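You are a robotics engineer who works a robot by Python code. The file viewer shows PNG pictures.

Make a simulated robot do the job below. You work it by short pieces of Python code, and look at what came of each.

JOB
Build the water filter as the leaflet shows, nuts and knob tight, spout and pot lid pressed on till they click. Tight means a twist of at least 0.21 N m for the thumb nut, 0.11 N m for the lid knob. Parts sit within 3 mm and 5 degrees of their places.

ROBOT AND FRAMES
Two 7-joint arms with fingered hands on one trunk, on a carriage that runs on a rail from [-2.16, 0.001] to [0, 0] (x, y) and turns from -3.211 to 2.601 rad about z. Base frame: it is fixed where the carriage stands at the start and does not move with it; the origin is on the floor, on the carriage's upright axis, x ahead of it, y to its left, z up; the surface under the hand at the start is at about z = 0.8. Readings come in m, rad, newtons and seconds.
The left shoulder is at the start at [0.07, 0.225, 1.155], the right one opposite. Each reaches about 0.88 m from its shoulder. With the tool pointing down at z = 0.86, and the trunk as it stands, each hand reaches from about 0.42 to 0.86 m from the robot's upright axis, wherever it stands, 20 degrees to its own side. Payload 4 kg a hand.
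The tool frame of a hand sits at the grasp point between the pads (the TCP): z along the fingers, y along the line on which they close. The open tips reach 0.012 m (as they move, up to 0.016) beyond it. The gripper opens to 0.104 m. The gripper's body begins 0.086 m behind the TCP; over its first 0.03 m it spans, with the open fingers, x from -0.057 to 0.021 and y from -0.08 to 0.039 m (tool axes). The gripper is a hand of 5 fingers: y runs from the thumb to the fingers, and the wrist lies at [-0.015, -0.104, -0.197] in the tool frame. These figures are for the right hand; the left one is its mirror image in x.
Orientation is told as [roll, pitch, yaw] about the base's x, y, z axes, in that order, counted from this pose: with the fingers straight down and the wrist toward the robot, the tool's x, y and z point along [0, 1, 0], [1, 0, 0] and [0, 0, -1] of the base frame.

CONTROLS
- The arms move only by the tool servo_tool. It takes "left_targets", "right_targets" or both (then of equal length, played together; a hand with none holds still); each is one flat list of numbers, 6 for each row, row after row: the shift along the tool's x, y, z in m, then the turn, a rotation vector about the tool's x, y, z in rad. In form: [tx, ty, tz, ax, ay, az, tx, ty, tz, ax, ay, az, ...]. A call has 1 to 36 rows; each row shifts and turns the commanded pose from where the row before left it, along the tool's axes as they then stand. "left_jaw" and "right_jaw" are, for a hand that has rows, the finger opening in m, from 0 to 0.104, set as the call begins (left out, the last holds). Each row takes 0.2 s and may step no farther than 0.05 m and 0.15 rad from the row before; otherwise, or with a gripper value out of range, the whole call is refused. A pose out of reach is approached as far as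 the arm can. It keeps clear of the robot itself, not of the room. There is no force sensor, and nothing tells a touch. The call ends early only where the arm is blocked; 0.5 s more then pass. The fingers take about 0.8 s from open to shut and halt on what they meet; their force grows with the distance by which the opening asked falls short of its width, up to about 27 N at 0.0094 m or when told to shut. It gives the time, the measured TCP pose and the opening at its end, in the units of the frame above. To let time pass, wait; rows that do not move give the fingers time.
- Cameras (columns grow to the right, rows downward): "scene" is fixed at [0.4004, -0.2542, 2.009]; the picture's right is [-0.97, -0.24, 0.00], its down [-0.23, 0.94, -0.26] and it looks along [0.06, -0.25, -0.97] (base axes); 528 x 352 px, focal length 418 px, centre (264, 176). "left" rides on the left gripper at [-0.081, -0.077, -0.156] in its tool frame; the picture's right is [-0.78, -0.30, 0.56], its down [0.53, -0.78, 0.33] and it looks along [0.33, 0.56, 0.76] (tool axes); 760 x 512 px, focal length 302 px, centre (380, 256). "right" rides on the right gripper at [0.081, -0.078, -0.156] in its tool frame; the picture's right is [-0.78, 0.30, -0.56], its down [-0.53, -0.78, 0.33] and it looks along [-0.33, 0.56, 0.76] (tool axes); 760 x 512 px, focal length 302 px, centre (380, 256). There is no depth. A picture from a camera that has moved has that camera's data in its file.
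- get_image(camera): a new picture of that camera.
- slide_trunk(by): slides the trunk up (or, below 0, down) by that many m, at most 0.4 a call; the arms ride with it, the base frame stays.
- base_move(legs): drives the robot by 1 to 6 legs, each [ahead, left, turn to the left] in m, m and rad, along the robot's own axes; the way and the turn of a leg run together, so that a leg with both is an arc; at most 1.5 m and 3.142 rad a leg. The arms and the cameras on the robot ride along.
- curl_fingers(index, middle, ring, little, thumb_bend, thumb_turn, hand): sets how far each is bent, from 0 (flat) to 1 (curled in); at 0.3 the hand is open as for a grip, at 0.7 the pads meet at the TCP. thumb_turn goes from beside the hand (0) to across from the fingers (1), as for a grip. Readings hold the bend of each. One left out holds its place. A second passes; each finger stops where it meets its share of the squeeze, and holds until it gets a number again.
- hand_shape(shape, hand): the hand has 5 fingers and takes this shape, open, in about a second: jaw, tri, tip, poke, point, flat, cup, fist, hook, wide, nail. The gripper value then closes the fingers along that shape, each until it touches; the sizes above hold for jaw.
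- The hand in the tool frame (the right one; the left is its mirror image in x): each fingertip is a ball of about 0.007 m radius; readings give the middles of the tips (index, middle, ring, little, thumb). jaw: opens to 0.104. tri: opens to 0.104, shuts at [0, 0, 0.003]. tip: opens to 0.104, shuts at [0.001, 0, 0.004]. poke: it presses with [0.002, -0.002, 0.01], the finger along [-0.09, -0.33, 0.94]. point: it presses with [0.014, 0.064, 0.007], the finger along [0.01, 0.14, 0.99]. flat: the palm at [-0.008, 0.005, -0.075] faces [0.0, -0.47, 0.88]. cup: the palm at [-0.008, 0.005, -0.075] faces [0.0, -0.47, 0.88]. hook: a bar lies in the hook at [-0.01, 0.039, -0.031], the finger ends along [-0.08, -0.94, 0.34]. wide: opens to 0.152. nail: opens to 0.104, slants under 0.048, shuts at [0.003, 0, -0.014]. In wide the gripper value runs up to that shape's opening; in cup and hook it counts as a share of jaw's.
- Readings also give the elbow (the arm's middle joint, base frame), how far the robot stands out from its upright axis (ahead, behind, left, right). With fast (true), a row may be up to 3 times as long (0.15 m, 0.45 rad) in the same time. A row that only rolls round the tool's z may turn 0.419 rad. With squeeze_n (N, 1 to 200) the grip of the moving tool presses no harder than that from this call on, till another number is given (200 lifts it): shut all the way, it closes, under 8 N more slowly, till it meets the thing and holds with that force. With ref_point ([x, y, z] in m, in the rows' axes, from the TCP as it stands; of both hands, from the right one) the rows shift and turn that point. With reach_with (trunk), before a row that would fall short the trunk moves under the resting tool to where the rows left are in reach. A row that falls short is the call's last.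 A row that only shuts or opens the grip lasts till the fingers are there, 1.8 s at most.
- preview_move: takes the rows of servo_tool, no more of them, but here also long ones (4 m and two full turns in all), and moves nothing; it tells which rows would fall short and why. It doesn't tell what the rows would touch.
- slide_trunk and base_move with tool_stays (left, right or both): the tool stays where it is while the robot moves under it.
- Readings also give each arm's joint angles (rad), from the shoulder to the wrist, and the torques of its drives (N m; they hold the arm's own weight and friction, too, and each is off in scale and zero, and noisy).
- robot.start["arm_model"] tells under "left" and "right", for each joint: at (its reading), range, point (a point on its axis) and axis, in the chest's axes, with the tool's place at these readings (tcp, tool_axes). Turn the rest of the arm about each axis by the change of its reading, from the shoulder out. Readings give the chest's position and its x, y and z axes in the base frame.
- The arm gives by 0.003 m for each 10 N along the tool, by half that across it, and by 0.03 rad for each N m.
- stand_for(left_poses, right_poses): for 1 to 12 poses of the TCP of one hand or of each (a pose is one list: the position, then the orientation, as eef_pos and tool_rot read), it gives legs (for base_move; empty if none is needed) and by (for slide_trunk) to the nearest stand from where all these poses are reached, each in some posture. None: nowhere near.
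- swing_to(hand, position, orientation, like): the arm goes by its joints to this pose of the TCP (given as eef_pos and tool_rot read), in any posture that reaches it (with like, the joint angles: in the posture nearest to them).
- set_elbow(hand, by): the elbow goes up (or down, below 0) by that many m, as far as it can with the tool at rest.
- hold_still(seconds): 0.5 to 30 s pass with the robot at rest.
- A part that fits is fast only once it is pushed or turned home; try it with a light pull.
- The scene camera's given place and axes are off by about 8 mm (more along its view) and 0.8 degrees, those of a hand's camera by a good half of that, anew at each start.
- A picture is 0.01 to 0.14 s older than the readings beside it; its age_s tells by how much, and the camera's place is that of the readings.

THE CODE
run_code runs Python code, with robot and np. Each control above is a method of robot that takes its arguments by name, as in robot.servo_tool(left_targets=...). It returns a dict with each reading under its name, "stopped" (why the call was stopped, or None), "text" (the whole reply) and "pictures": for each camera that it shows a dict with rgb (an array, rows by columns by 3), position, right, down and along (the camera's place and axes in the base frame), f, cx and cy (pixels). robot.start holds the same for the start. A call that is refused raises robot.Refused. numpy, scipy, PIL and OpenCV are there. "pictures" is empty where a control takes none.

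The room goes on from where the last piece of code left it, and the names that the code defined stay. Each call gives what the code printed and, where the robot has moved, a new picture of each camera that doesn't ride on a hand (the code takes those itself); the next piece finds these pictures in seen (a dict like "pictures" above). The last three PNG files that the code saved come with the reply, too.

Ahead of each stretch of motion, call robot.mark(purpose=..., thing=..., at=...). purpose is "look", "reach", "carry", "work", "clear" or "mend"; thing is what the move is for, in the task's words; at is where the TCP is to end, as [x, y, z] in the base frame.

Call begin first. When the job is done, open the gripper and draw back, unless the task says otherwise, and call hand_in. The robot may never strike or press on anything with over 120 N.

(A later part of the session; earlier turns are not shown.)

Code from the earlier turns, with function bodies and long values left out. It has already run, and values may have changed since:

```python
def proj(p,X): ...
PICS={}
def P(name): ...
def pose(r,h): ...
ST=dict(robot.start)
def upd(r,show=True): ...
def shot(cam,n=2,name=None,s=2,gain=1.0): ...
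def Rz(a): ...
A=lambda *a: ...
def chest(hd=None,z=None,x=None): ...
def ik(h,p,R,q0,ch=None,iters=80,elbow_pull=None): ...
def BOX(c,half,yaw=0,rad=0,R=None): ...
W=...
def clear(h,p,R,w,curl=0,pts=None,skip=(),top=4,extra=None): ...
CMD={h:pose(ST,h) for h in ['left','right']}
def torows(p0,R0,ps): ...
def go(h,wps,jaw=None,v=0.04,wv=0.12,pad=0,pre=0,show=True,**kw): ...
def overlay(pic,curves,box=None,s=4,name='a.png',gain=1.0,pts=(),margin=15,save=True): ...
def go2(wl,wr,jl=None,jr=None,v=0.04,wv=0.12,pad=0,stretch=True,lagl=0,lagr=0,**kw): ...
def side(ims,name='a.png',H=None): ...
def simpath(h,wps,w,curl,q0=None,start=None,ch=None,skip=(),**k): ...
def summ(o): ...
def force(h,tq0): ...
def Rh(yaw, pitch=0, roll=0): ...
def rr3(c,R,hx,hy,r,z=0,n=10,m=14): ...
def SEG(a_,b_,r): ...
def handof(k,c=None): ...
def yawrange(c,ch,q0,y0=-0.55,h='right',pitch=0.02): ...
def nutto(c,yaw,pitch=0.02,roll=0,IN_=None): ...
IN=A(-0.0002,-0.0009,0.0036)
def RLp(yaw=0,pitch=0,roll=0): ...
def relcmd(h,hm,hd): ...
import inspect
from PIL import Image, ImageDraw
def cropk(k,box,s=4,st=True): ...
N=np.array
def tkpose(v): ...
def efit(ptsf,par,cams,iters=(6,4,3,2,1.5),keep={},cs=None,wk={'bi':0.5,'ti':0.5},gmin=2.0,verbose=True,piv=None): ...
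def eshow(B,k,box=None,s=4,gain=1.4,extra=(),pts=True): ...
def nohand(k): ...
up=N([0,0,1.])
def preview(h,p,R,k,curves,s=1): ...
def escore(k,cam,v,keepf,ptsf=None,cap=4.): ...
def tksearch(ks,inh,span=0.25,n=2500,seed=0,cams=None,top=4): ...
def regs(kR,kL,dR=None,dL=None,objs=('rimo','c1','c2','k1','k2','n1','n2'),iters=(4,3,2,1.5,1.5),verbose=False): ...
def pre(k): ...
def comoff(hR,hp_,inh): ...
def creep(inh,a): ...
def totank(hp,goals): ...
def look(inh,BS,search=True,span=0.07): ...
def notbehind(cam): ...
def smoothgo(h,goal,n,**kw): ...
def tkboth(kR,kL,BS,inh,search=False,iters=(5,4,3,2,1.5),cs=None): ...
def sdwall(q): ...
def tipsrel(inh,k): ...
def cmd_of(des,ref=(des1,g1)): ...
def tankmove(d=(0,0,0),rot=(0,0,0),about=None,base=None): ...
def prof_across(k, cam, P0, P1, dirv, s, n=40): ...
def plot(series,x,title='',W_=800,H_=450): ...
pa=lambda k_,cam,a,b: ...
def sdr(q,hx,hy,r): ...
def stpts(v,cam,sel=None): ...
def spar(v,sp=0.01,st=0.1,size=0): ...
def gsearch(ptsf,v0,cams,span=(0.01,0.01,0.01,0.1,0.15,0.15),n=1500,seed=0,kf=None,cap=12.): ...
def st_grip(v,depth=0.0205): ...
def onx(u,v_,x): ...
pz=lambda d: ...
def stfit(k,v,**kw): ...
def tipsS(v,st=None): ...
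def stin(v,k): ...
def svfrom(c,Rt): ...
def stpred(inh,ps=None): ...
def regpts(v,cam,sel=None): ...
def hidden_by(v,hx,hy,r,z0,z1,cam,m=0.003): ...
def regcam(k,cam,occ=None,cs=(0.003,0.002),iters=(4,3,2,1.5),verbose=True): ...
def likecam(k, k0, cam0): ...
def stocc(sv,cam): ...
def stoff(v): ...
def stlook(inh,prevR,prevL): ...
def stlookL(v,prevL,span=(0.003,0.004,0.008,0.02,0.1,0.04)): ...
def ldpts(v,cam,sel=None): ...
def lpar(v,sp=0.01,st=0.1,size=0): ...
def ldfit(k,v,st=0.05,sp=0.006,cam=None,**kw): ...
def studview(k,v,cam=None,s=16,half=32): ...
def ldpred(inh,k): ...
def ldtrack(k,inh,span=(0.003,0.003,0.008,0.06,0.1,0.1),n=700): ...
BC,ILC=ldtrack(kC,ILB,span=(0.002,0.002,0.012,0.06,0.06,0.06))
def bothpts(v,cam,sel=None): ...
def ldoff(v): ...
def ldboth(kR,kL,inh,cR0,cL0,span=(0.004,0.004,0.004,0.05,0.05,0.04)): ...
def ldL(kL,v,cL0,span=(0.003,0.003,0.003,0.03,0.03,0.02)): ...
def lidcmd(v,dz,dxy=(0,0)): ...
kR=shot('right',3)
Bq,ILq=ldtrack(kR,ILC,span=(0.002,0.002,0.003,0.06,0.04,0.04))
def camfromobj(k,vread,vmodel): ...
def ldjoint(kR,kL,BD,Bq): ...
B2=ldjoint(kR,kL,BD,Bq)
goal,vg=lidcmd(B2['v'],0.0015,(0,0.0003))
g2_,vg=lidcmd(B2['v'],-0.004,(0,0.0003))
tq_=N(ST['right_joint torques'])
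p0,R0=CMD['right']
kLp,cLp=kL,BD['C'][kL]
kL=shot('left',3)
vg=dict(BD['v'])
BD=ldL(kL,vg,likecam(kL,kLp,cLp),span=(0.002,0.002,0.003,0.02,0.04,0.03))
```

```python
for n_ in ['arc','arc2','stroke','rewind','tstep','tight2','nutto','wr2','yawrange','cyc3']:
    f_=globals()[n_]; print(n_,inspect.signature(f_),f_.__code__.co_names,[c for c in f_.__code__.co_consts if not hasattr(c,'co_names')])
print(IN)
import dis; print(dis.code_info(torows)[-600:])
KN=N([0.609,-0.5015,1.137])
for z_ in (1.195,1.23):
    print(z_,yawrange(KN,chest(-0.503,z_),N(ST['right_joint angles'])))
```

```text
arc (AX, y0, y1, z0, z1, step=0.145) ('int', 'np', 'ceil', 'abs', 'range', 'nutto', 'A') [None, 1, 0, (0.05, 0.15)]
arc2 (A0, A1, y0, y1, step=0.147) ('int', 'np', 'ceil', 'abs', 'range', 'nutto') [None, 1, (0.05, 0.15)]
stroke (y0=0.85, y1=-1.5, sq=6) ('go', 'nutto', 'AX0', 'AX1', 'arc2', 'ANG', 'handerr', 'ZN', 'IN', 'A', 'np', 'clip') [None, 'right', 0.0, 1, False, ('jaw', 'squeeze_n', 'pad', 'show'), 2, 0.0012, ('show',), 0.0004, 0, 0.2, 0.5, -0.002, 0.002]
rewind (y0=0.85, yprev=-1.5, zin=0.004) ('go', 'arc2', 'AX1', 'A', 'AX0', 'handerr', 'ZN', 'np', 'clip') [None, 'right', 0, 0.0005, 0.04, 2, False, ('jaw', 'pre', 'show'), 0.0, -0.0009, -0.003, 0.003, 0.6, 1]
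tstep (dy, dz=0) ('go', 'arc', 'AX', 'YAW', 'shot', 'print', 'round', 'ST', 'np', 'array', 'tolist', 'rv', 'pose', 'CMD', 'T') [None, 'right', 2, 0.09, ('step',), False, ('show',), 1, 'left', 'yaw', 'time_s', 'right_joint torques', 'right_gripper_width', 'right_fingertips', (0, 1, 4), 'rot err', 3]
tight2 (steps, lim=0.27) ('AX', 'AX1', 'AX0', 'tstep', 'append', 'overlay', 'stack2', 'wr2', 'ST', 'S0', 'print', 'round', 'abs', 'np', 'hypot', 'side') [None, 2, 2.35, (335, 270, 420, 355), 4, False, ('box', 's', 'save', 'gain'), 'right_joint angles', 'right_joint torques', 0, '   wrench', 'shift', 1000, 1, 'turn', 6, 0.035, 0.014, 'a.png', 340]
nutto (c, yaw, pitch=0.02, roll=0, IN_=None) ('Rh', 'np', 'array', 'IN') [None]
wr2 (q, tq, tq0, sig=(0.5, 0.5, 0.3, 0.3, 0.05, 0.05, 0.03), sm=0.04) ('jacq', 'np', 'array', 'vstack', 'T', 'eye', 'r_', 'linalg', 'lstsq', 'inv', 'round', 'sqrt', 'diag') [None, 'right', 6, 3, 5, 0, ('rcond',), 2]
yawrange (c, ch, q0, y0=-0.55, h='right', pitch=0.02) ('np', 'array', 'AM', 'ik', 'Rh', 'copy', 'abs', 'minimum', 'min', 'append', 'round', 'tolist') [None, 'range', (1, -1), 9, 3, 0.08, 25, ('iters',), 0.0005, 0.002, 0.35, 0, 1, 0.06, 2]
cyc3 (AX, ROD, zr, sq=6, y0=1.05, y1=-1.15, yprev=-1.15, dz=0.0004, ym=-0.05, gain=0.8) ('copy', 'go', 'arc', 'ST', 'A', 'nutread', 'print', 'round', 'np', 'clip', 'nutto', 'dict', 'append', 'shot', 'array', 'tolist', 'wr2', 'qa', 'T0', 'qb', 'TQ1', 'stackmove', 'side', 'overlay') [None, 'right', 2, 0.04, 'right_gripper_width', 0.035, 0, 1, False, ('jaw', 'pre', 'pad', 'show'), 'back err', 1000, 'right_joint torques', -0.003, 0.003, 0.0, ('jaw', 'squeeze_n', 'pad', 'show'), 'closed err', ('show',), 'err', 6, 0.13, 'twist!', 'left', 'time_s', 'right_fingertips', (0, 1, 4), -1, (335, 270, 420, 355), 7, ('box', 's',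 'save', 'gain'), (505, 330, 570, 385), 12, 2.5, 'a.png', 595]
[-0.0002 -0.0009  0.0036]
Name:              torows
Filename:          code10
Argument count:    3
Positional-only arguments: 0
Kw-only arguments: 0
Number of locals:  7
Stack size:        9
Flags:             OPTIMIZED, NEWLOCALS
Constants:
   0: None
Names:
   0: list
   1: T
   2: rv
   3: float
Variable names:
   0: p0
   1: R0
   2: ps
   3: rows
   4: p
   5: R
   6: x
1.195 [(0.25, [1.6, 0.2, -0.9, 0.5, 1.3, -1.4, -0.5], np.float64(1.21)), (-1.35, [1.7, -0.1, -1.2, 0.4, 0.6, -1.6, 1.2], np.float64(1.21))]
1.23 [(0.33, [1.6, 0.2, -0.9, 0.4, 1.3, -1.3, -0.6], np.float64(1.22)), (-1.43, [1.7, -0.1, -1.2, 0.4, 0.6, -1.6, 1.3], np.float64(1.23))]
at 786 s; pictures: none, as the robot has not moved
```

```python
qR=N(ST['right_joint angles']); qL=N(ST['left_joint angles']); pLw,RLw=pose(ST,'left')
for hd in (-0.4,-0.3,-0.2,-0.1,0.0,0.15,0.3):
    ch=chest(hd,1.195); yr=yawrange(KN,ch,qR); x_=ik('left',pLw,RLw,qL,ch)
    print(hd,[(a[0],a[1]) for a in yr],'| left stay',np.round(x_[0],2),np.round(x_[1],4))
```

```text
-0.4 [(0.49, [1.6, 0.3, -0.9, 0.5, 1.4, -1.5, -0.8]), (-1.59, [1.7, 0.0, -1.3, 0.4, 0.7, -1.8, 1.4])] | left stay [ 1.49  0.03 -0.91  0.54  1.59 -1.42  2.13] 0.0
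-0.3 [(0.73, [1.7, 0.4, -0.8, 0.4, 1.5, -1.6, -1.1]), (-1.75, [1.7, 0.2, -1.4, 0.5, 0.8, -1.9, 1.6])] | left stay [ 1.57 -0.17 -0.97  0.29  1.66 -1.4   2.  ] 0.0096
-0.2 [(0.89, [1.7, 0.5, -0.9, 0.4, 1.5, -1.7, -1.2]), (-1.67, [1.7, 0.5, -1.5, 0.8, 0.9, -1.9, 1.6])] | left stay [ 1.63 -0.36 -0.94  0.05  1.66 -1.39  1.88] 0.0284
-0.1 [(1.05, [1.7, 0.7, -0.9, 0.4, 1.6, -1.8, -1.3]), (-1.43, [1.7, 0.7, -1.3, 1.2, 0.8, -1.9, 1.5])] | left stay [ 1.62 -0.38 -0.95  0.05  1.67 -1.36  1.88] 0.0683
0.0 [(1.13, [1.7, 0.8, -0.9, 0.5, 1.7, -1.8, -1.3]), (-1.35, [1.7, 0.9, -1.3, 1.3, 0.8, -1.9, 1.4])] | left stay [ 1.62 -0.38 -0.97  0.05  1.69 -1.35  1.88] 0.1377
0.15 [(1.21, [1.6, 1.1, -1.0, 0.6, 1.7, -1.9, -1.3]), (-1.19, [1.5, 1.2, -1.0, 1.5, 0.8, -1.9, 1.3])] | left stay [ 1.61 -0.38 -1.02  0.08  1.74 -1.32  1.9 ] 0.2359
0.3 [(1.21, [1.6, 1.3, -0.9, 0.8, 1.8, -1.9, -1.3]), (-1.19, [1.3, 1.5, -0.8, 1.6, 0.8, -1.9, 1.3])] | left stay [ 1.56 -0.36 -1.05  0.3   1.73 -1.31  2.01] 0.2859
at 786 s; pictures: none, as the robot has not moved
```

```python
W['lid']=BOX(N([0.609,-0.5012,1.1103]),N([0.097,0.0594,0.0026]),-0.02,0.018)
W['stud']=SEG(N([0.609,-0.5012,1.113]),N([0.609,-0.5012,1.1215]),0.003) if True else None
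KB=N([0.439,-0.586,0.822])
for yw in (0.35,0.1,-0.2,-0.5,-0.8):
    print(yw,clear('right',KB+up*0.0035,Rh(yw,0.02),0.05,2,skip=('knob','table'),top=2),clear('right',KB+up*0.1,Rh(yw,0.02),0.104,2,skip=('knob','table'),top=2))
for p_,R_ in [(N([0.645,-0.317,1.105]),RLp(-0.22,0.18)),(N([0.635,-0.32,1.10]),RLp(-0.15,0.12)),(N([0.63,-0.325,1.09]),RLp(-0.1,0.08))]:
    x_=ik('left',p_,R_,qL,chest(-0.28,1.195)); x2=ik('left',p_,R_,qL,chest(-0.503,1.195)); print(np.round(x_[0],2),round(x_[1],4),np.round(x2[0],2))
a=np.linspace(0,2*np.pi,20); kc=[N([0.609,-0.5012,z])+np.c_[r_*np.cos(a),r_*np.sin(a),0*a] for z,r_ in [(1.113,0.0095),(1.14,0.0155)]]
ims=[preview('left',p_,R_,kL,[rr3(N([0.609,-0.5012,1.113]),Rz(-0.02),0.097,0.0594,0.018,0)]+kc) for p_,R_ in [(N([0.635,-0.32,1.10]),RLp(-0.15,0.12)),(N([0.63,-0.325,1.09]),RLp(-0.1,0.08))]]
side(ims,'a.png',H=512)
print(yawrange(KN,chest(-0.28,1.195),qR))
```

```text
0.35 [(20, 'middle', 'base'), (25, 'index', 'base')] [(11, 'middle', 'plate'), (16, 'middle', 'tank')]
0.1 [(25, 'index', 'base'), (29, 'middle', 'base')] [(19, 'index', 'plate'), (21, 'index', 'tank')]
-0.2 [(32, 'index', 'base'), (40, 'index', 'tank')] [(29, 'index', 'plate'), (33, 'index', 'tank')]
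-0.5 [(42, 'index', 'base'), (50, 'index', 'tank')] [(43, 'index', 'plate'), (49, 'index', 'tank')]
-0.8 [(48, 'cam', 'plate'), (53, 'cam', 'utank')] [(52, 'cam', 'strainer'), (53, 'cam', 'utank')]
[ 1.46 -0.04 -0.94  0.63  1.58 -1.39  2.21] 0.0 [ 1.34  0.37 -0.89  1.07  1.56 -1.39  2.43]
[ 1.38  0.04 -0.94  0.85  1.55 -1.29  2.36] 0.0 [ 1.27  0.41 -0.88  1.21  1.53 -1.29  2.55]
[ 1.32  0.07 -0.94  0.95  1.52 -1.22  2.44] 0.0 [ 1.22  0.43 -0.89  1.28  1.49 -1.21  2.62]
[(0.73, [1.6, 0.5, -0.8, 0.4, 1.5, -1.6, -1.0], np.float64(1.19)), (-1.83, [1.8, 0.2, -1.5, 0.4, 0.8, -1.9, 1.6], np.float64(1.19))]
at 786 s; pictures: a.png
```

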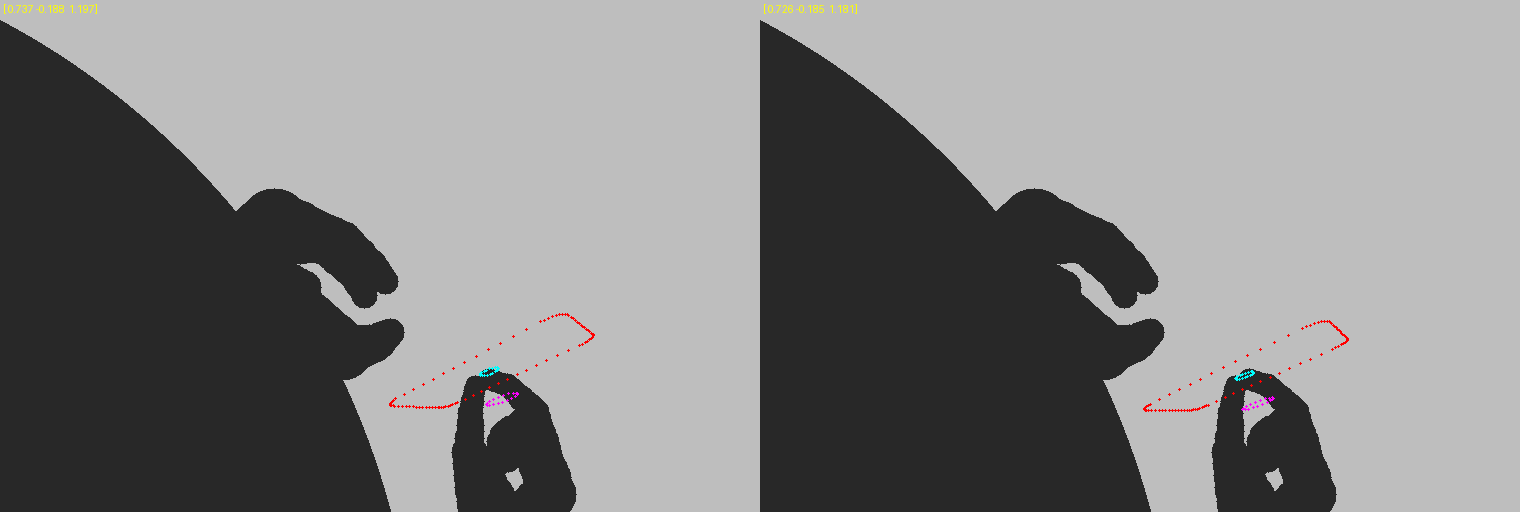

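```python
import inspect
robot.mark(purpose='clear',thing='lid',at=[0.600,-0.508,1.17])
p0,R0=CMD['right']
r=go('right',[(p0+A(0,0,0.001),R0,0.0005),(p0+A(0,0,0.004),R0,0.003),(p0+A(0,0,0.016),R0,0.006),(A(0.600,-0.508,1.17),R0,0.013)],jaw=0.022,squeeze_n=7)
kL2=shot('left',3,'a.png',s=1.6)
kR2=shot('right',3,'b.png',s=1.6)
cL2=likecam(kL2,kL,BD['C'][kL])
B2=ldL(kL2,BD['v'],cL2)
print({n:round(BD['v'][n],4) for n in ['x','y','z','yaw','rx','ry']})
eshow(B2,kL2,s=4).save('c.png')
```

```text
right t 789.1 pos [ 0.6015 -0.5127  1.1681] err mm [ 1.5 -4.7 -1.9] rot err [ 0.002 -0.    -0.002] w 0.0217 
  q [1.604, 0.314, -1.002, 0.925, 0.925, -1.377, 0.387] el [0.1966, -0.4655, 1.2182] chest z 1.1949 
  tq [20.99, 0.81, 4.31, 3.29, -0.25, 0.98, -0.04]
pic L477
pic R478
[3776, 3771, 3770, 3768] [-0.0016 -0.0024 -0.0007  0.0022  0.0008  0.0032]
x=0.6087(0.3) y=-0.5010(0.7) z=1.1129(0.3) yaw=-0.0044(3.8) rx=-0.0025(1.7) ry=-0.0007(1.7)
{'L477': (336, 0.18)}
L477 [ 0.     -0.      0.      0.0001  0.     -0.0001]
skirt corners vs strainer mouth (mm): [[0.3, 1.0, -6.1], [0.3, -1.3, -6.0], [-1.0, -1.3, -5.8], [-1.0, 1.0, -5.8]]
{'x': np.float64(0.609), 'y': np.float64(-0.5011), 'z': np.float64(1.1129), 'yaw': np.float64(-0.005), 'rx': np.float64(-0.003), 'ry': np.float64(-0.0006)}
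at 789 s; pictures: scene, a.png, b.png, c.png
```

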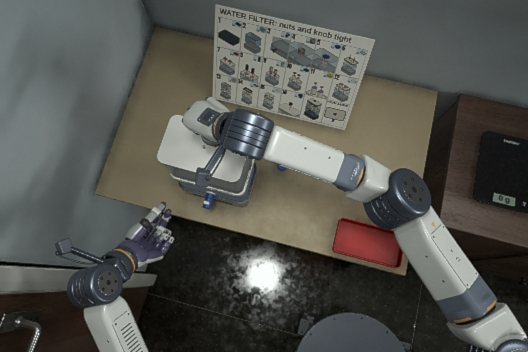

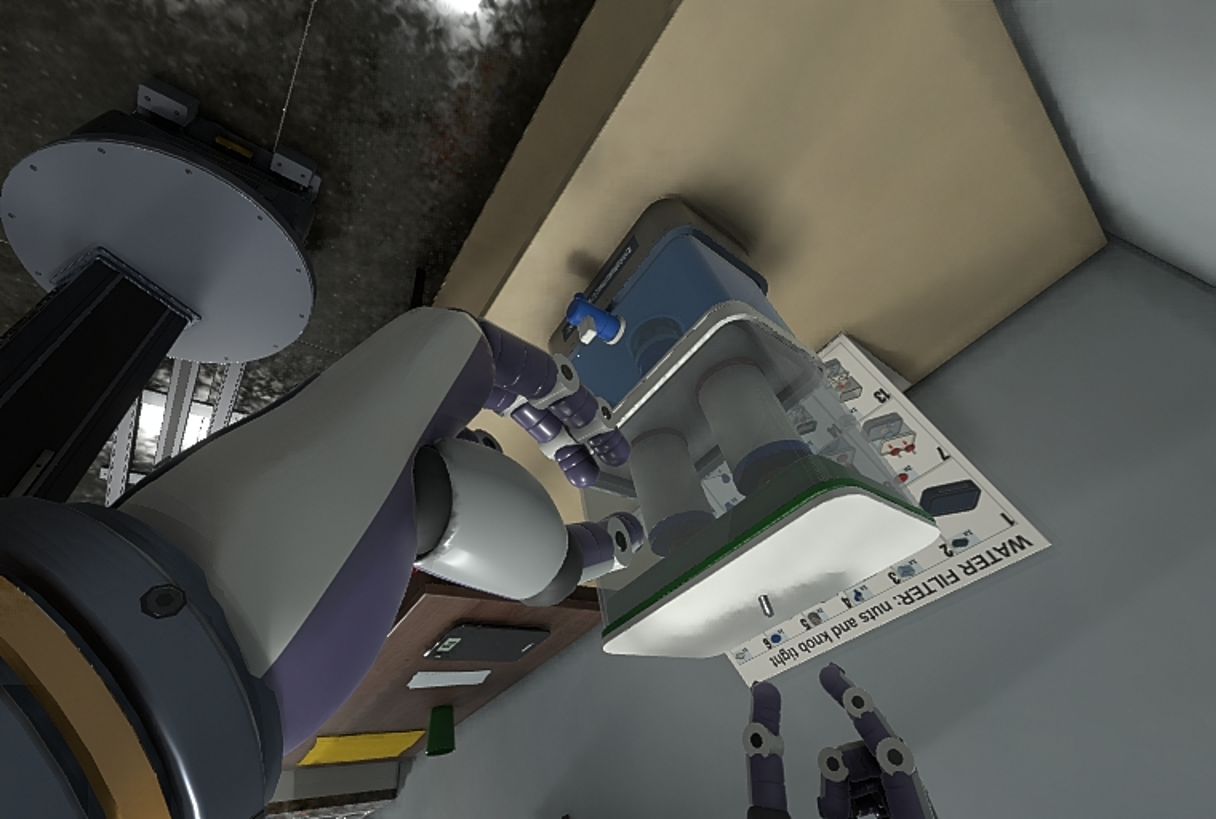

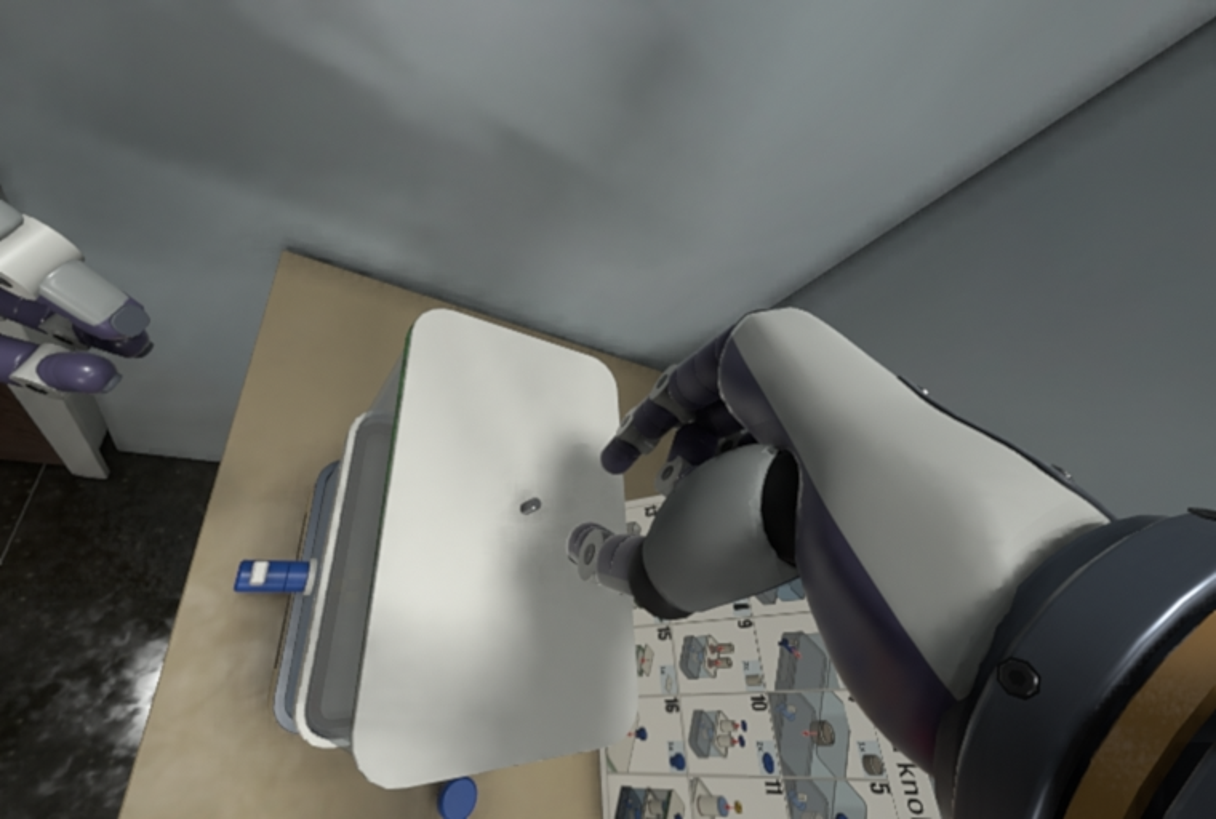

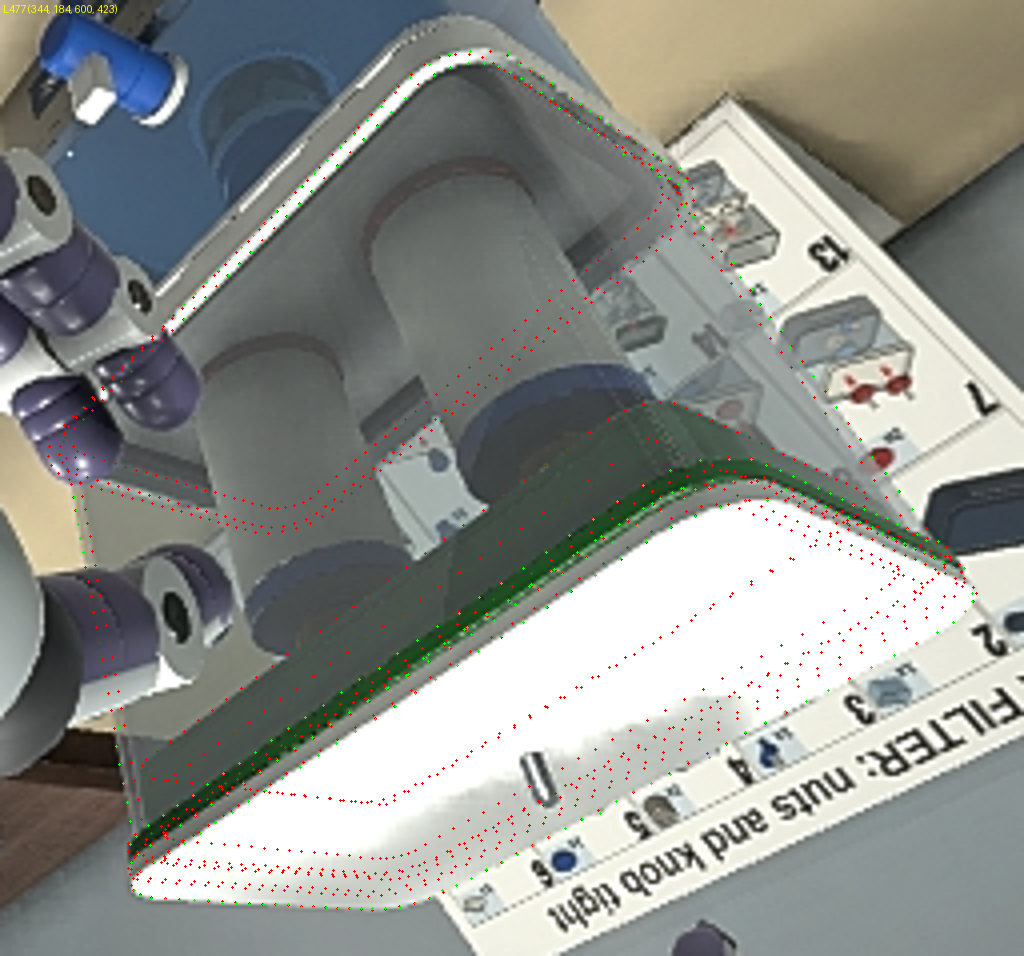

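```python
BD=B2; kL=kL2
# lid in right camera (reading frame)
vq=dict(BD['v']); vq.update(x=0.610,y=-0.501,z=1.113,yaw=-0.025)
v1=gsearch(ldpts,vq,{kR2:P(kR2)},span=(0.005,0.005,0.004,0.03,0.02,0.02),n=500)
BqR=ldfit(kR2,v1,iters=(3,2,1.5),st=0.01)
a=np.linspace(0,2*np.pi,40)
def ring(c,r,z=0): return N(c)+np.c_[r*np.cos(a),r*np.sin(a),np.full(len(a),z)]
print(KB)
i1=overlay(kR2,[ring(KB,0.0155,0.006),ring(KB,0.0155,-0.006)],box=(255,465,315,512),s=12,save=False,gain=1.3)
i2=cropk(kR2,(385,430,445,490),s=10)
side([i1,i2,studview(kR2,BqR['v'])],'a.png')
p0,R0=CMD['right']
for yw in (-0.45,-0.3):
    g=nutto(A(KB[0],KB[1],0.90),yw)
    wps=[(A(0.53,-0.56,1.18),Rh(yw,0.02)),(A(0.455,-0.60,1.165),Rh(yw,0.02)),(A(0.435,-0.595,1.08),Rh(yw,0.02)),g]
    o=simpath('right',wps,0.022,3); summ(o); print([t[5] for t in o])
    print(clear('right',*g,0.104,2),clear('right',*nutto(KB,yw),0.05,2,skip=('knob',)))
```

```text
[1031, 1031, 1029, 1027] [-0.0022  0.0002  0.0028  0.0068 -0.0052 -0.0072]
x=0.6080(0.1) y=-0.5010(0.1) z=1.1165(0.2) yaw=-0.0181(1.5) rx=0.0027(3.1) ry=-0.0092(3.2)
{'R478': (94, 0.11)}
[ 0.439 -0.586  0.822]
n 14 min clear (49, 'index', 'stud') maxerr 0.0 max dq 0.09 q4max 1.54 end q [ 1.    0.84 -0.99  1.5   0.87 -1.08  0.55] el [ 0.02 -0.54  1.08] min el z 1.075
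[(49, 'index', 'stud'), (53, 'thumb', 'lid'), (57, 'thumb', 'lid'), (55, 'index', 'lid'), (62, 'index', 'lid'), (77, 'index', 'lid'), (67, 'index', 'lid'), (64, 'index', 'lid'), (64, 'index', 'strainer'), (61, 'palm', 'lid'), (57, 'palm', 'strainer'), (57, 'palm', 'utank'), (51, 'index', 'plate'), (49, 'palm', 'plate')]
[(42, 'index', 'plate'), (46, 'index', 'tank'), (49, 'palm', 'plate'), (49, 'index', 'utank')] [(12, 'thumb', 'table'), (12, 'index', 'table'), (12, 'middle', 'table'), (40, 'index', 'base')]
n 14 min clear (46, 'index', 'plate') maxerr 0.0 max dq 0.09 q4max 1.5 end q [ 0.98  0.85 -0.95  1.47  0.98 -1.04  0.32] el [ 0.01 -0.54  1.07] min el z 1.072
[(49, 'index', 'stud'), (53, 'thumb', 'lid'), (57, 'index', 'lid'), (54, 'index', 'lid'), (60, 'index', 'lid'), (75, 'index', 'lid'), (64, 'index', 'lid'), (60, 'index', 'lid'), (59, 'index', 'strainer'), (57, 'index', 'strainer'), (55, 'palm', 'strainer'), (54, 'index', 'plate'), (46, 'index', 'plate'), (46, 'index', 'plate')]
[(35, 'index', 'plate'), (38, 'index', 'tank'), (44, 'index', 'utank'), (47, 'palm', 'plate')] [(12, 'thumb', 'table'), (12, 'index', 'table'), (12, 'middle', 'table'), (34, 'index', 'base')]
at 789 s; pictures: a.png
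```

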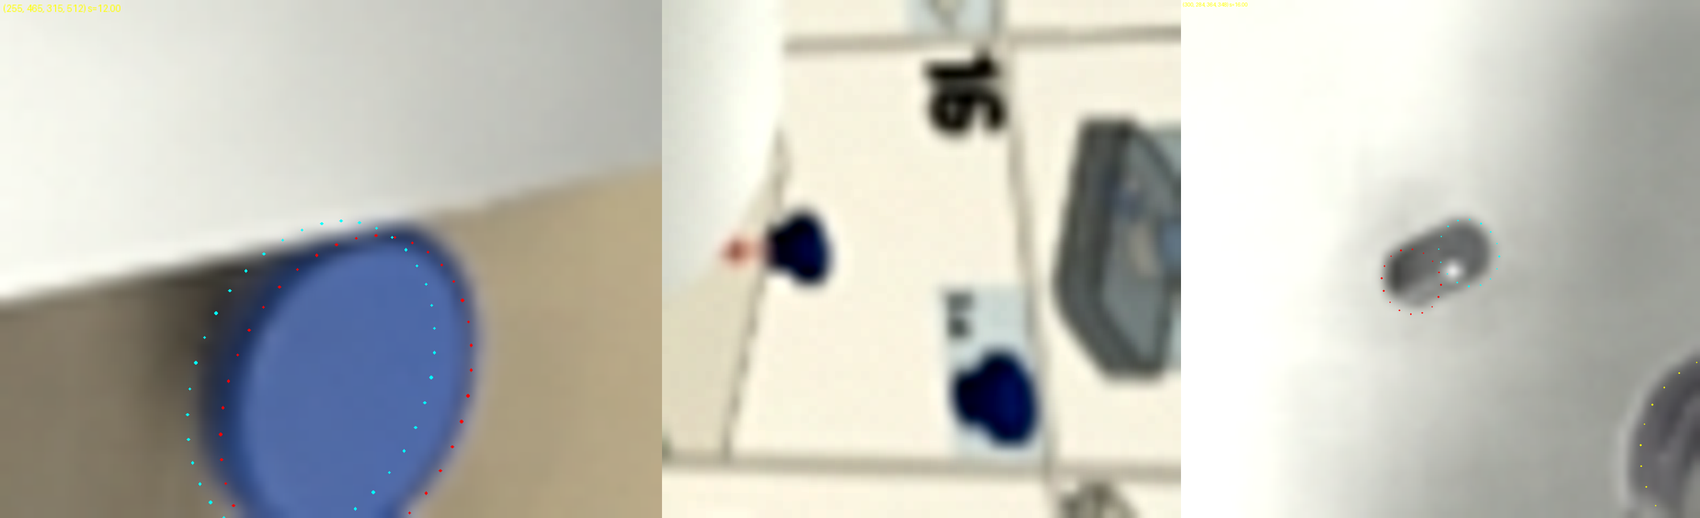

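```python
yw=-0.35
robot.mark(purpose='reach',thing='lid knob',at=[0.439,-0.586,0.826])
upd(robot.hand_shape(shape='tri',hand='right'),False)
g=nutto(A(KB[0]-0.001,KB[1]-0.001,0.868),yw)
wr=[(A(0.535,-0.555,1.18),Rh(-0.42,0.02),0.035),(A(0.465,-0.598,1.165),Rh(-0.38,0.02),0.045),(A(0.437,-0.597,1.09),Rh(yw,0.02),0.045),(A(0.436,-0.592,0.92),Rh(yw,0.02),0.045),g+(0.02,)]
wl=[(A(0.635,-0.32,1.108),RLp(-0.15,0.12),0.006,0.02)]
r=go2(wl,wr,jr=0.052,stretch=False,pad=1)
kR=shot('right',3,'a.png',s=1.6)
kL2=shot('left',3,'b.png',s=1.6)
```

```text
left t 793.3 pos [ 0.6341 -0.3194  1.1089] err mm [-0.9  0.6  0.9] rot err [-0.    -0.005 -0.005] w 0.0173 
  q [1.269, 0.408, -0.876, 1.21, 1.522, -1.299, 2.546] el [0.497, 0.1222, 1.1198]
right t 793.3 pos [ 0.4397 -0.5897  0.8697] err mm [ 0.9 -2.6 -1.9] rot err [ 0.002  0.002 -0.008] w 0.0519 
  q [0.922, 0.822, -0.965, 1.429, 0.901, -0.977, 0.391] el [0.013, -0.5354, 1.0646]
pic R479
pic L480
at 793 s; pictures: scene, a.png, b.png
```

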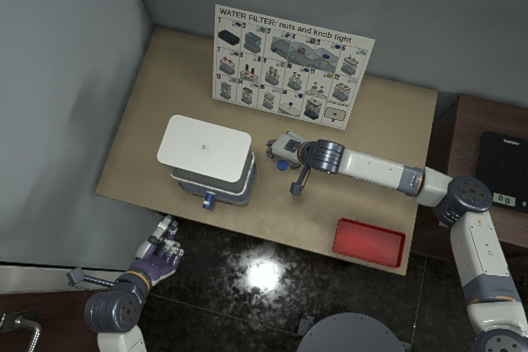

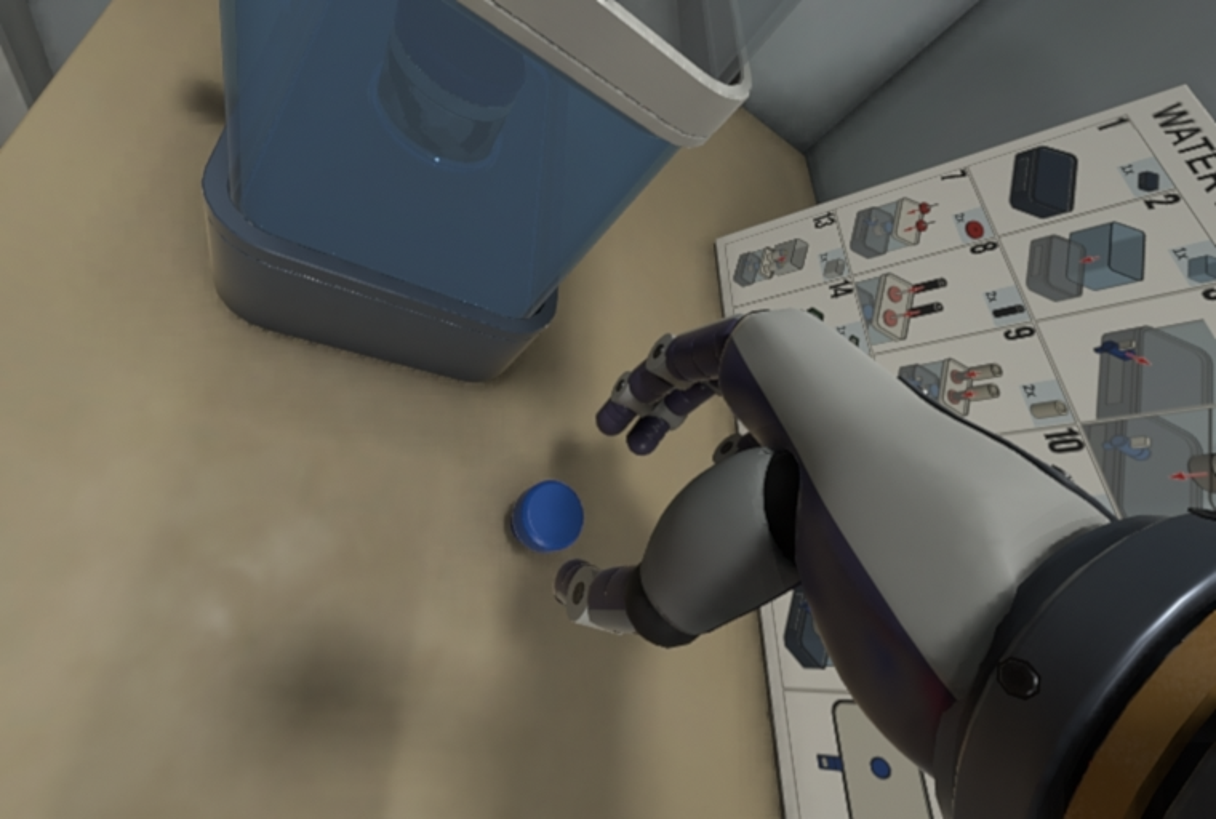

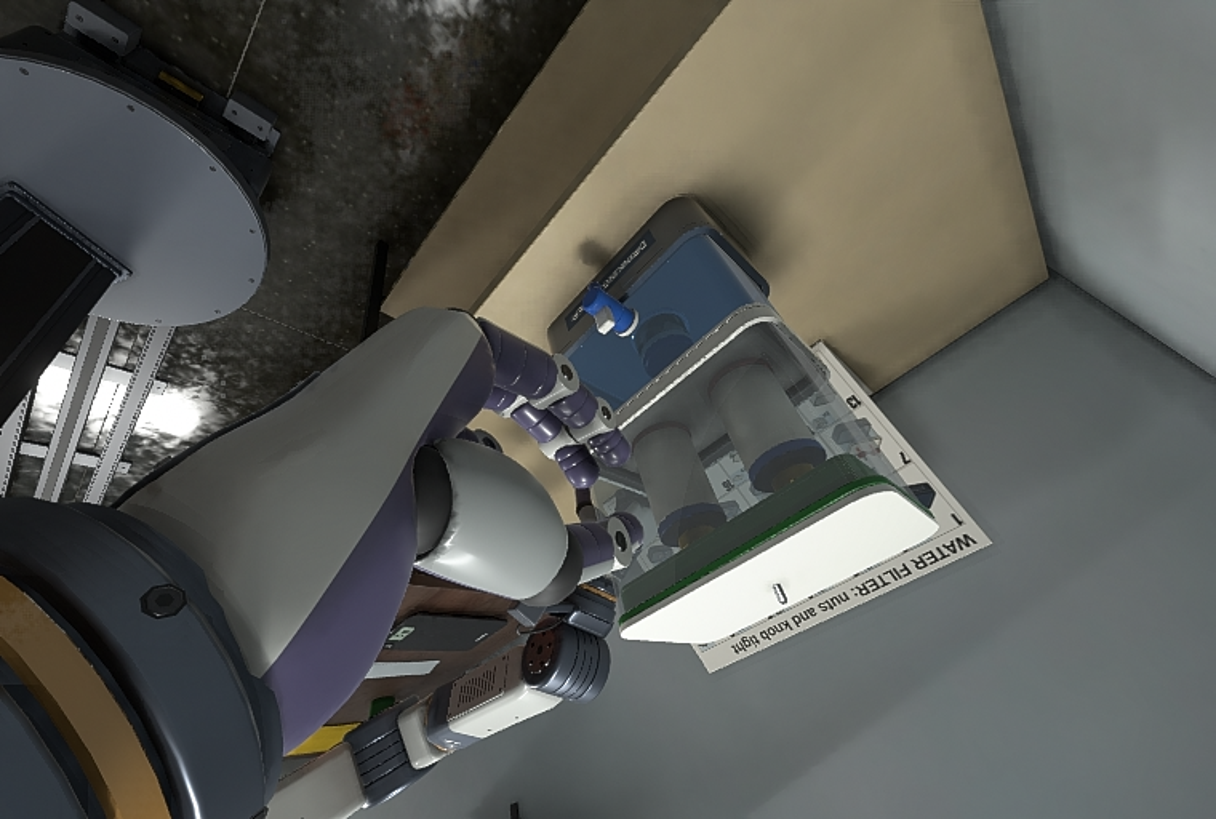

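```python
cand=[]
for k in PICS:
    try: c=P(k)
    except Exception as e: continue
    d=KB-N(c['position']); z=d@N(c['along'])
    if z<0.05: continue
    uv=proj(c,KB[None])[0]; Hh,Ww=c['rgb'].shape[:2]
    if not(15<uv[0]<Ww-15 and 15<uv[1]<Hh-15): continue
    px=c['rgb'][int(uv[1])-1:int(uv[1])+2,int(uv[0])-1:int(uv[0])+2].reshape(-1,3).mean(0)
    if px[2]>1.7*px[0] and px[2]>50:
        cand.append((k,round(np.linalg.norm(d),3),round(np.degrees(np.arcsin(-d[2]/np.linalg.norm(d)))),round(c['f']*0.031/z)))
print(len(cand)); 
best=sorted(cand,key=lambda t:-t[3])[:14]; print(best)
low=sorted([t for t in cand if t[3]>=22],key=lambda t:t[2])[:14]; print(low)
def kcrop(k,c=KB,r=0.028,S=300):
    cam=P(k); uv=proj(cam,(c-A(0,0,0.006))[None])[0]; hw=int(cam['f']*r/((c-N(cam['position']))@N(cam['along'])))+1
    im=cropk(k,(int(uv[0])-hw,int(uv[1])-hw,int(uv[0])+hw,int(uv[1])+hw),s=S/(2*hw),st=False).resize((S,S)); im=Image.fromarray(np.clip(N(im)*1.5,0,255).astype(np.uint8)); ImageDraw.Draw(im).text((3,3),k,fill='yellow'); return im
ks=[kR]+[t[0] for t in best[:5]]+[t[0] for t in low[:12:2]]
o=Image.new('RGB',(1800,600))
for i,k in enumerate(ks[:12]): o.paste(kcrop(k),((i%6)*300,(i//6)*300))
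o.save('a.png')
```

```text
221
[('L82', np.float64(0.272), 40, 53), ('L85', np.float64(0.271), 40, 53), ('L87', np.float64(0.271), 40, 53), ('L89', np.float64(0.271), 40, 53), ('L93', np.float64(0.271), 40, 53), ('R185', np.float64(0.256), 77, 53), ('L83', np.float64(0.271), 40, 52), ('L91', np.float64(0.271), 40, 52), ('L80', np.float64(0.287), 44, 51), ('R196', np.float64(0.211), 66, 51), ('L48', np.float64(0.287), 44, 46), ('L50', np.float64(0.286), 43, 46), ('L118', np.float64(0.344), 78, 46), ('L52', np.float64(0.29), 42, 44)]
[('R96', np.float64(0.408), -2, 28), ('R97', np.float64(0.408), -2, 28), ('L371', np.float64(0.482), 9, 23), ('L373', np.float64(0.482), 9, 23), ('L385', np.float64(0.413), 12, 27), ('R446', np.float64(0.432), 19, 26), ('R445', np.float64(0.433), 20, 26), ('R447', np.float64(0.442), 22, 25), ('R372', np.float64(0.333), 23, 32), ('R370', np.float64(0.342), 27, 30), ('R448', np.float64(0.45), 27, 24), ('R442', np.float64(0.466), 28, 23), ('R245', np.float64(0.321), 30, 40), ('R228', np.float64(0.271), 32, 37)]
at 793 s; pictures: a.png
```

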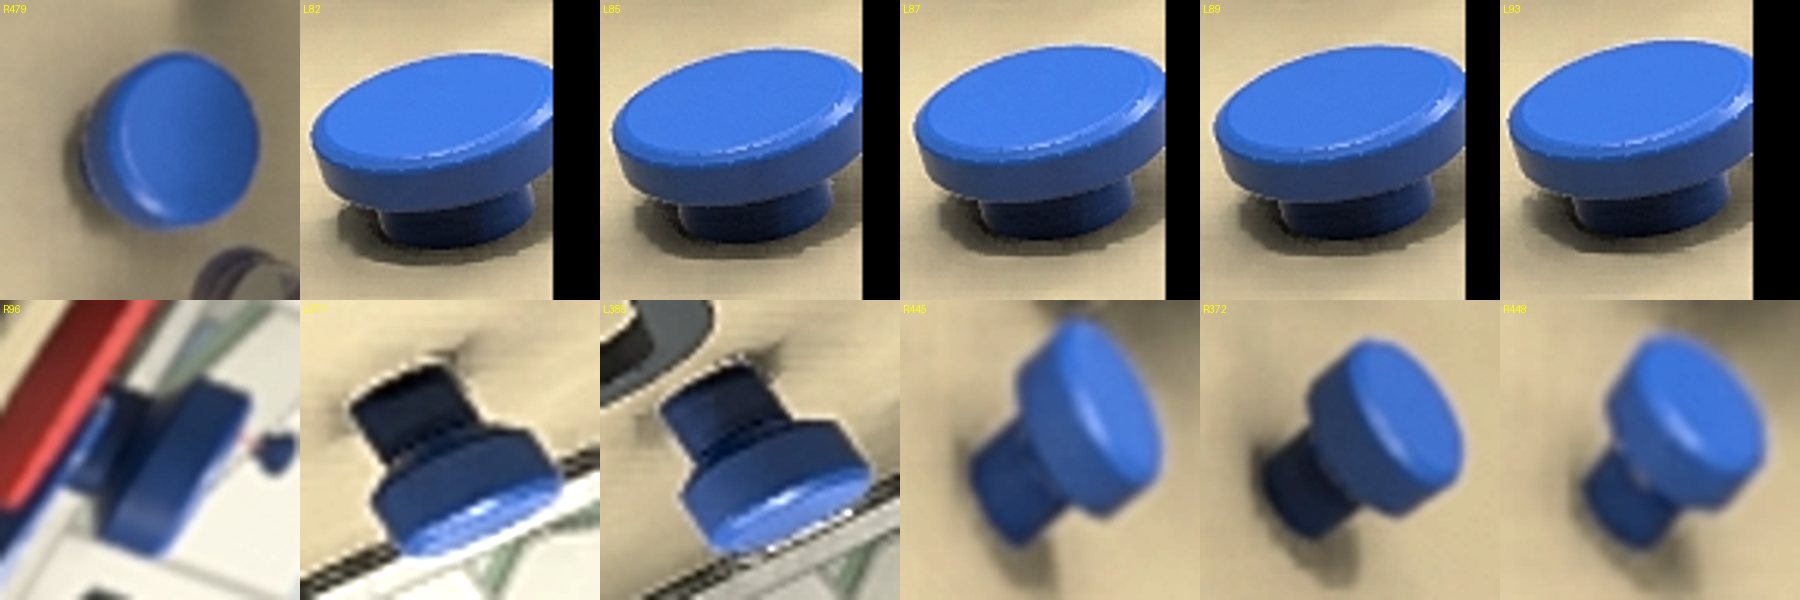

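```python
import cv2
def inhull(H_,uv):
    h=cv2.convexHull(H_.astype(np.float32)); return N([cv2.pointPolygonTest(h,(float(p[0]),float(p[1])),True) for p in uv])
def kpts(v,cam,sel=None,n=48):
    c,R=tkpose(v); cp=R.T@(N(cam['position'])-c); new=sel is None
    a=np.linspace(0,2*np.pi,n,endpoint=False); X=[];T=[];K=[]
    rings=[('t',v['R']-v['ch'],v['zt']),('u',v['R'],v['z2']),('l',v['R'],v['z1']),('c',v['rn'],v['zn']),('b',v['rn'],v['zb'])]
    for nm,r,z in rings:
        X.append(np.c_[r*np.cos(a),r*np.sin(a),np.full(n,z)]); T.append(np.c_[-np.sin(a),np.cos(a),np.zeros(n)]); K+=[nm]*n
    d=np.hypot(cp[0],cp[1]); a0=np.arctan2(cp[1],cp[0])
    for nm,r,za,zb,m in [('s',v['R'],v['z1'],v['z2'],5),('n',v['rn'],v['zb'],v['zn'],7)]:
        for sg in(1,-1):
            b=a0+sg*np.arccos(min(1,r/d)); z=za+(zb-za)*(np.arange(m)+0.5)/m
            X.append(np.c_[np.full(m,r*np.cos(b)),np.full(m,r*np.sin(b)),z]); T.append(np.tile([0,0,1.],(m,1))); K+=[nm]*m
    X=np.vstack(X)@R.T+c; T=np.vstack(T)@R.T; K=N(K)
    if new:
        uv=proj(cam,X); hd=inhull(uv[np.isin(K,['t','u','l','c','s'])],uv); nk=inhull(uv[np.isin(K,['c','b','n'])],uv)
        sel=np.where(np.isin(K,['b','n']),(nk<0.08)&(hd<-1.0),(hd<0.08)&(nk<-1.0))
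    return X,T,np.where(sel,K,'x'),sel
KS=dict(R=0.0155,rn=0.0095,ch=0.002,zt=0.006,z2=0.004,z1=-0.005,zn=-0.009,zb=-0.021)
def kpar(v,sp=0.005,st=0,size=0,sz=None):
    p={n:(v[n],sp) for n in 'xyz'}; p['yaw']=(0,0); p.update({n:(v.get(n,0),st) for n in ('rx','ry')})
    if sz is not None: p['z']=(v['z'],sz)
    for n in KS: p[n]=(KS[n],size)
    return p
ks=[kR,'L82','L371','L385','R446','R372','R448','R245','R228','R196','R185','R370']
par=kpar(dict(x=KB[0],y=KB[1],z=KB[2]),size=0.002); par['z1']=(KS['z1'],0)
BK=efit(kpts,par,{k:P(k) for k in ks},cs={k:(0.002,0.001) for k in ks},iters=(5,4,3,2,1.5),wk={},gmin=3)
o=Image.new('RGB',(1800,600))
for i,k in enumerate(ks[:12]): o.paste(eshow(BK,k,s=6).resize((300,300)),((i%6)*300,(i//6)*300))
o.save('a.png')
```

```text
x=0.4393(0.7) y=-0.5858(0.7) z=0.8239(0.7) R=0.0155(0.1) rn=0.0094(0.1) ch=0.0015(0.2) zt=0.0065(0.2) z2=0.0047(0.2) zn=-0.0090(2.0) zb=-0.0218(0.1)
{'R479': (63, 0.15), 'L82': (66, 0.14), 'L371': (85, 0.1), 'L385': (87, 0.14), 'R446': (91, 0.13), 'R372': (83, 0.07), 'R448': (90, 0.1), 'R245': (62, 0.11), 'R228': (87, 0.1), 'R196': (55, 0.11), 'R185': (40, 0.19), 'R370': (90, 0.07)}
R479 [-0.0002  0.0003 -0.0005  0.      0.      0.    ]
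L82 [-0.0022 -0.0021 -0.0004 -0.      0.0001 -0.    ]
L371 [ 0.0021  0.001   0.0008 -0.     -0.     -0.    ]
L385 [ 0.0003 -0.0006  0.      0.      0.     -0.    ]
R446 [-0.0002 -0.0007  0.0007 -0.      0.     -0.    ]
R372 [0.0001 0.0006 0.0003 0.     0.     0.    ]
R448 [-0.0008  0.0016 -0.     -0.      0.      0.    ]
R245 [ 0.0012 -0.0005  0.0015  0.     -0.     -0.    ]
R228 [0.0002 0.001  0.0004 0.     0.     0.    ]
R196 [-0.0006 -0.0013 -0.0016  0.      0.     -0.    ]
R185 [ 0.0002 -0.0012 -0.0025 -0.     -0.     -0.    ]
R370 [ 0.0001  0.0018  0.001  -0.      0.      0.    ]
at 793 s; pictures: a.png
```

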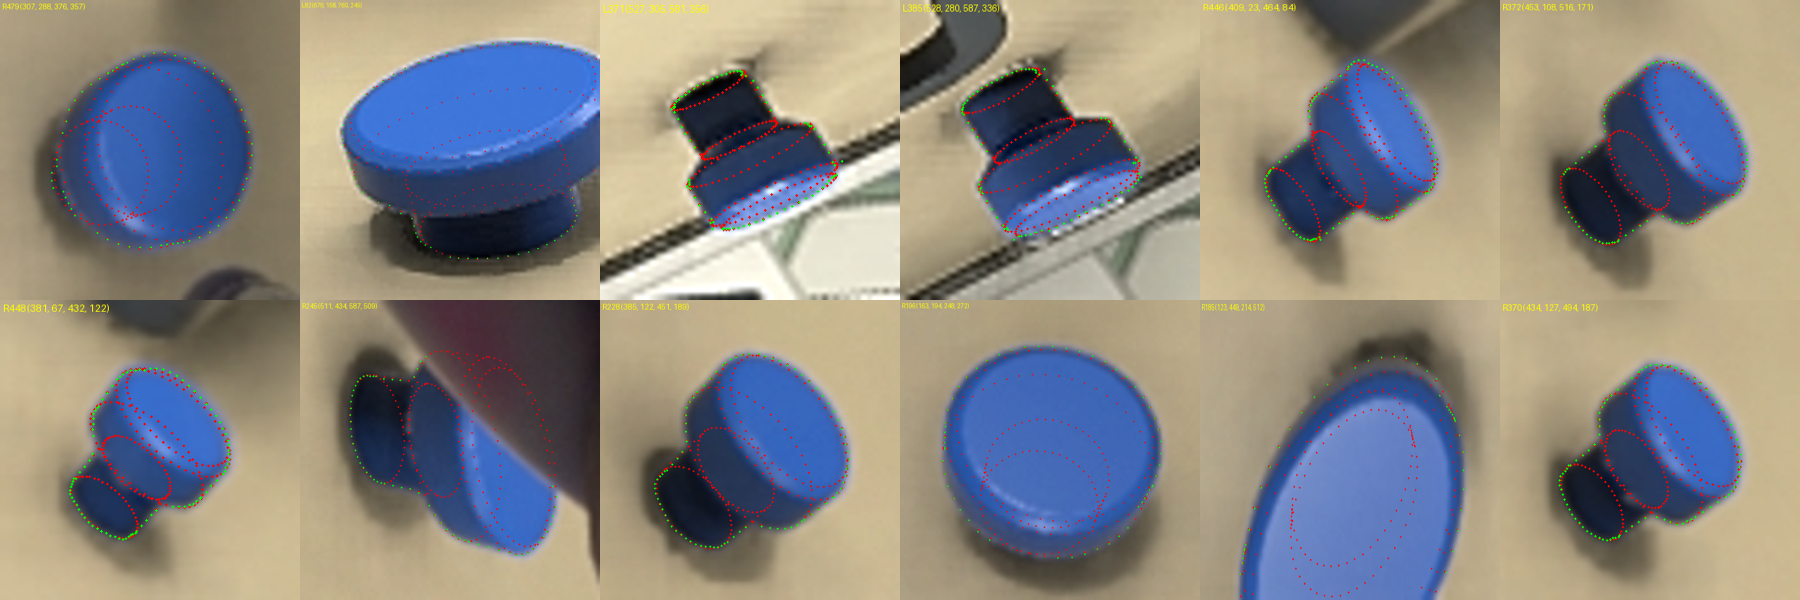

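```python
for n in KS: KS[n]=float(BK['v'][n])
KS['zn']=-0.009
def kfit(k,v,st=0,sp=0.004,sz=None,cam=None,iters=(4,3,2,1.5),verbose=True,keep=None):
    return efit(kpts,kpar(v,sp=sp,st=st,sz=sz),{k:cam or P(k)},keep={k:keep or nohand(k)},iters=iters,wk={},gmin=3,verbose=verbose)
def kin(v,k,cam=None):
    c,R=tkpose(v); p,Rh_=handof(k,cam); return Rh_.T@(c-p),Rh_.T@R[:,2]
Bk=kfit(kR,BK['v'],sz=0.001); print(kin(Bk['v'],kR)); print(ST['right_fingertips'],IN)
ck=tkpose(Bk['v'])[0]
g=nutto(ck,yw); hp=handof(kR); gc=relcmd('right',hp,g); print(g[0],gc[0],CMD['right'][0])
gc=(0.35*g[0]+0.65*gc[0],g[1])
mid=(gc[0]+A(0,0,0.015),gc[1],0.014)
r=go('right',[mid,gc+(0.006,)],pad=1)
kR=shot('right',3)
Bk=kfit(kR,Bk['v'],sz=0.001); print(kin(Bk['v'],kR))
eshow(Bk,kR,box=(320,230,440,400),s=6).save('a.png')
```

```text
x=0.4395(0.2) y=-0.5863(0.3) z=0.8242(0.6)
{'R479': (63, 0.16)}
(array([ 0.0026, -0.0021,  0.0458]), array([ 0.0002,  0.0175, -0.9998]))
[[0.0092, 0.0332, 0.0036], [-0.0075, 0.0329, 0.0043], [-0.0256, -0.0067, -0.0567], [-0.0362, -0.0086, -0.0622], [-0.0005, -0.0339, 0.0022]] [-0.0002 -0.0009  0.0036]
[ 0.4404 -0.5864  0.8278] [ 0.4395 -0.5844  0.8294] [ 0.4388 -0.5871  0.8716]
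right t 794.7 pos [ 0.438  -0.5869  0.8267] err mm [-1.8 -1.8 -2.1] rot err [ 0.004  0.005 -0.005] w 0.0519 
  q [0.878, 0.798, -1.004, 1.37, 0.871, -0.885, 0.396] el [0.0147, -0.5296, 1.0509] chest z 1.2018 
  tq [15.54, 6.4, 6.23, 3.51, -0.25, 0.96, 0.07]
pic R481
x=0.4391(0.2) y=-0.5855(0.3) z=0.8243(0.5)
{'R481': (73, 0.18)}
(array([ 0.0016, -0.0011,  0.0027]), array([ 0.002 ,  0.0157, -0.9999]))
at 795 s; pictures: scene, a.png
```

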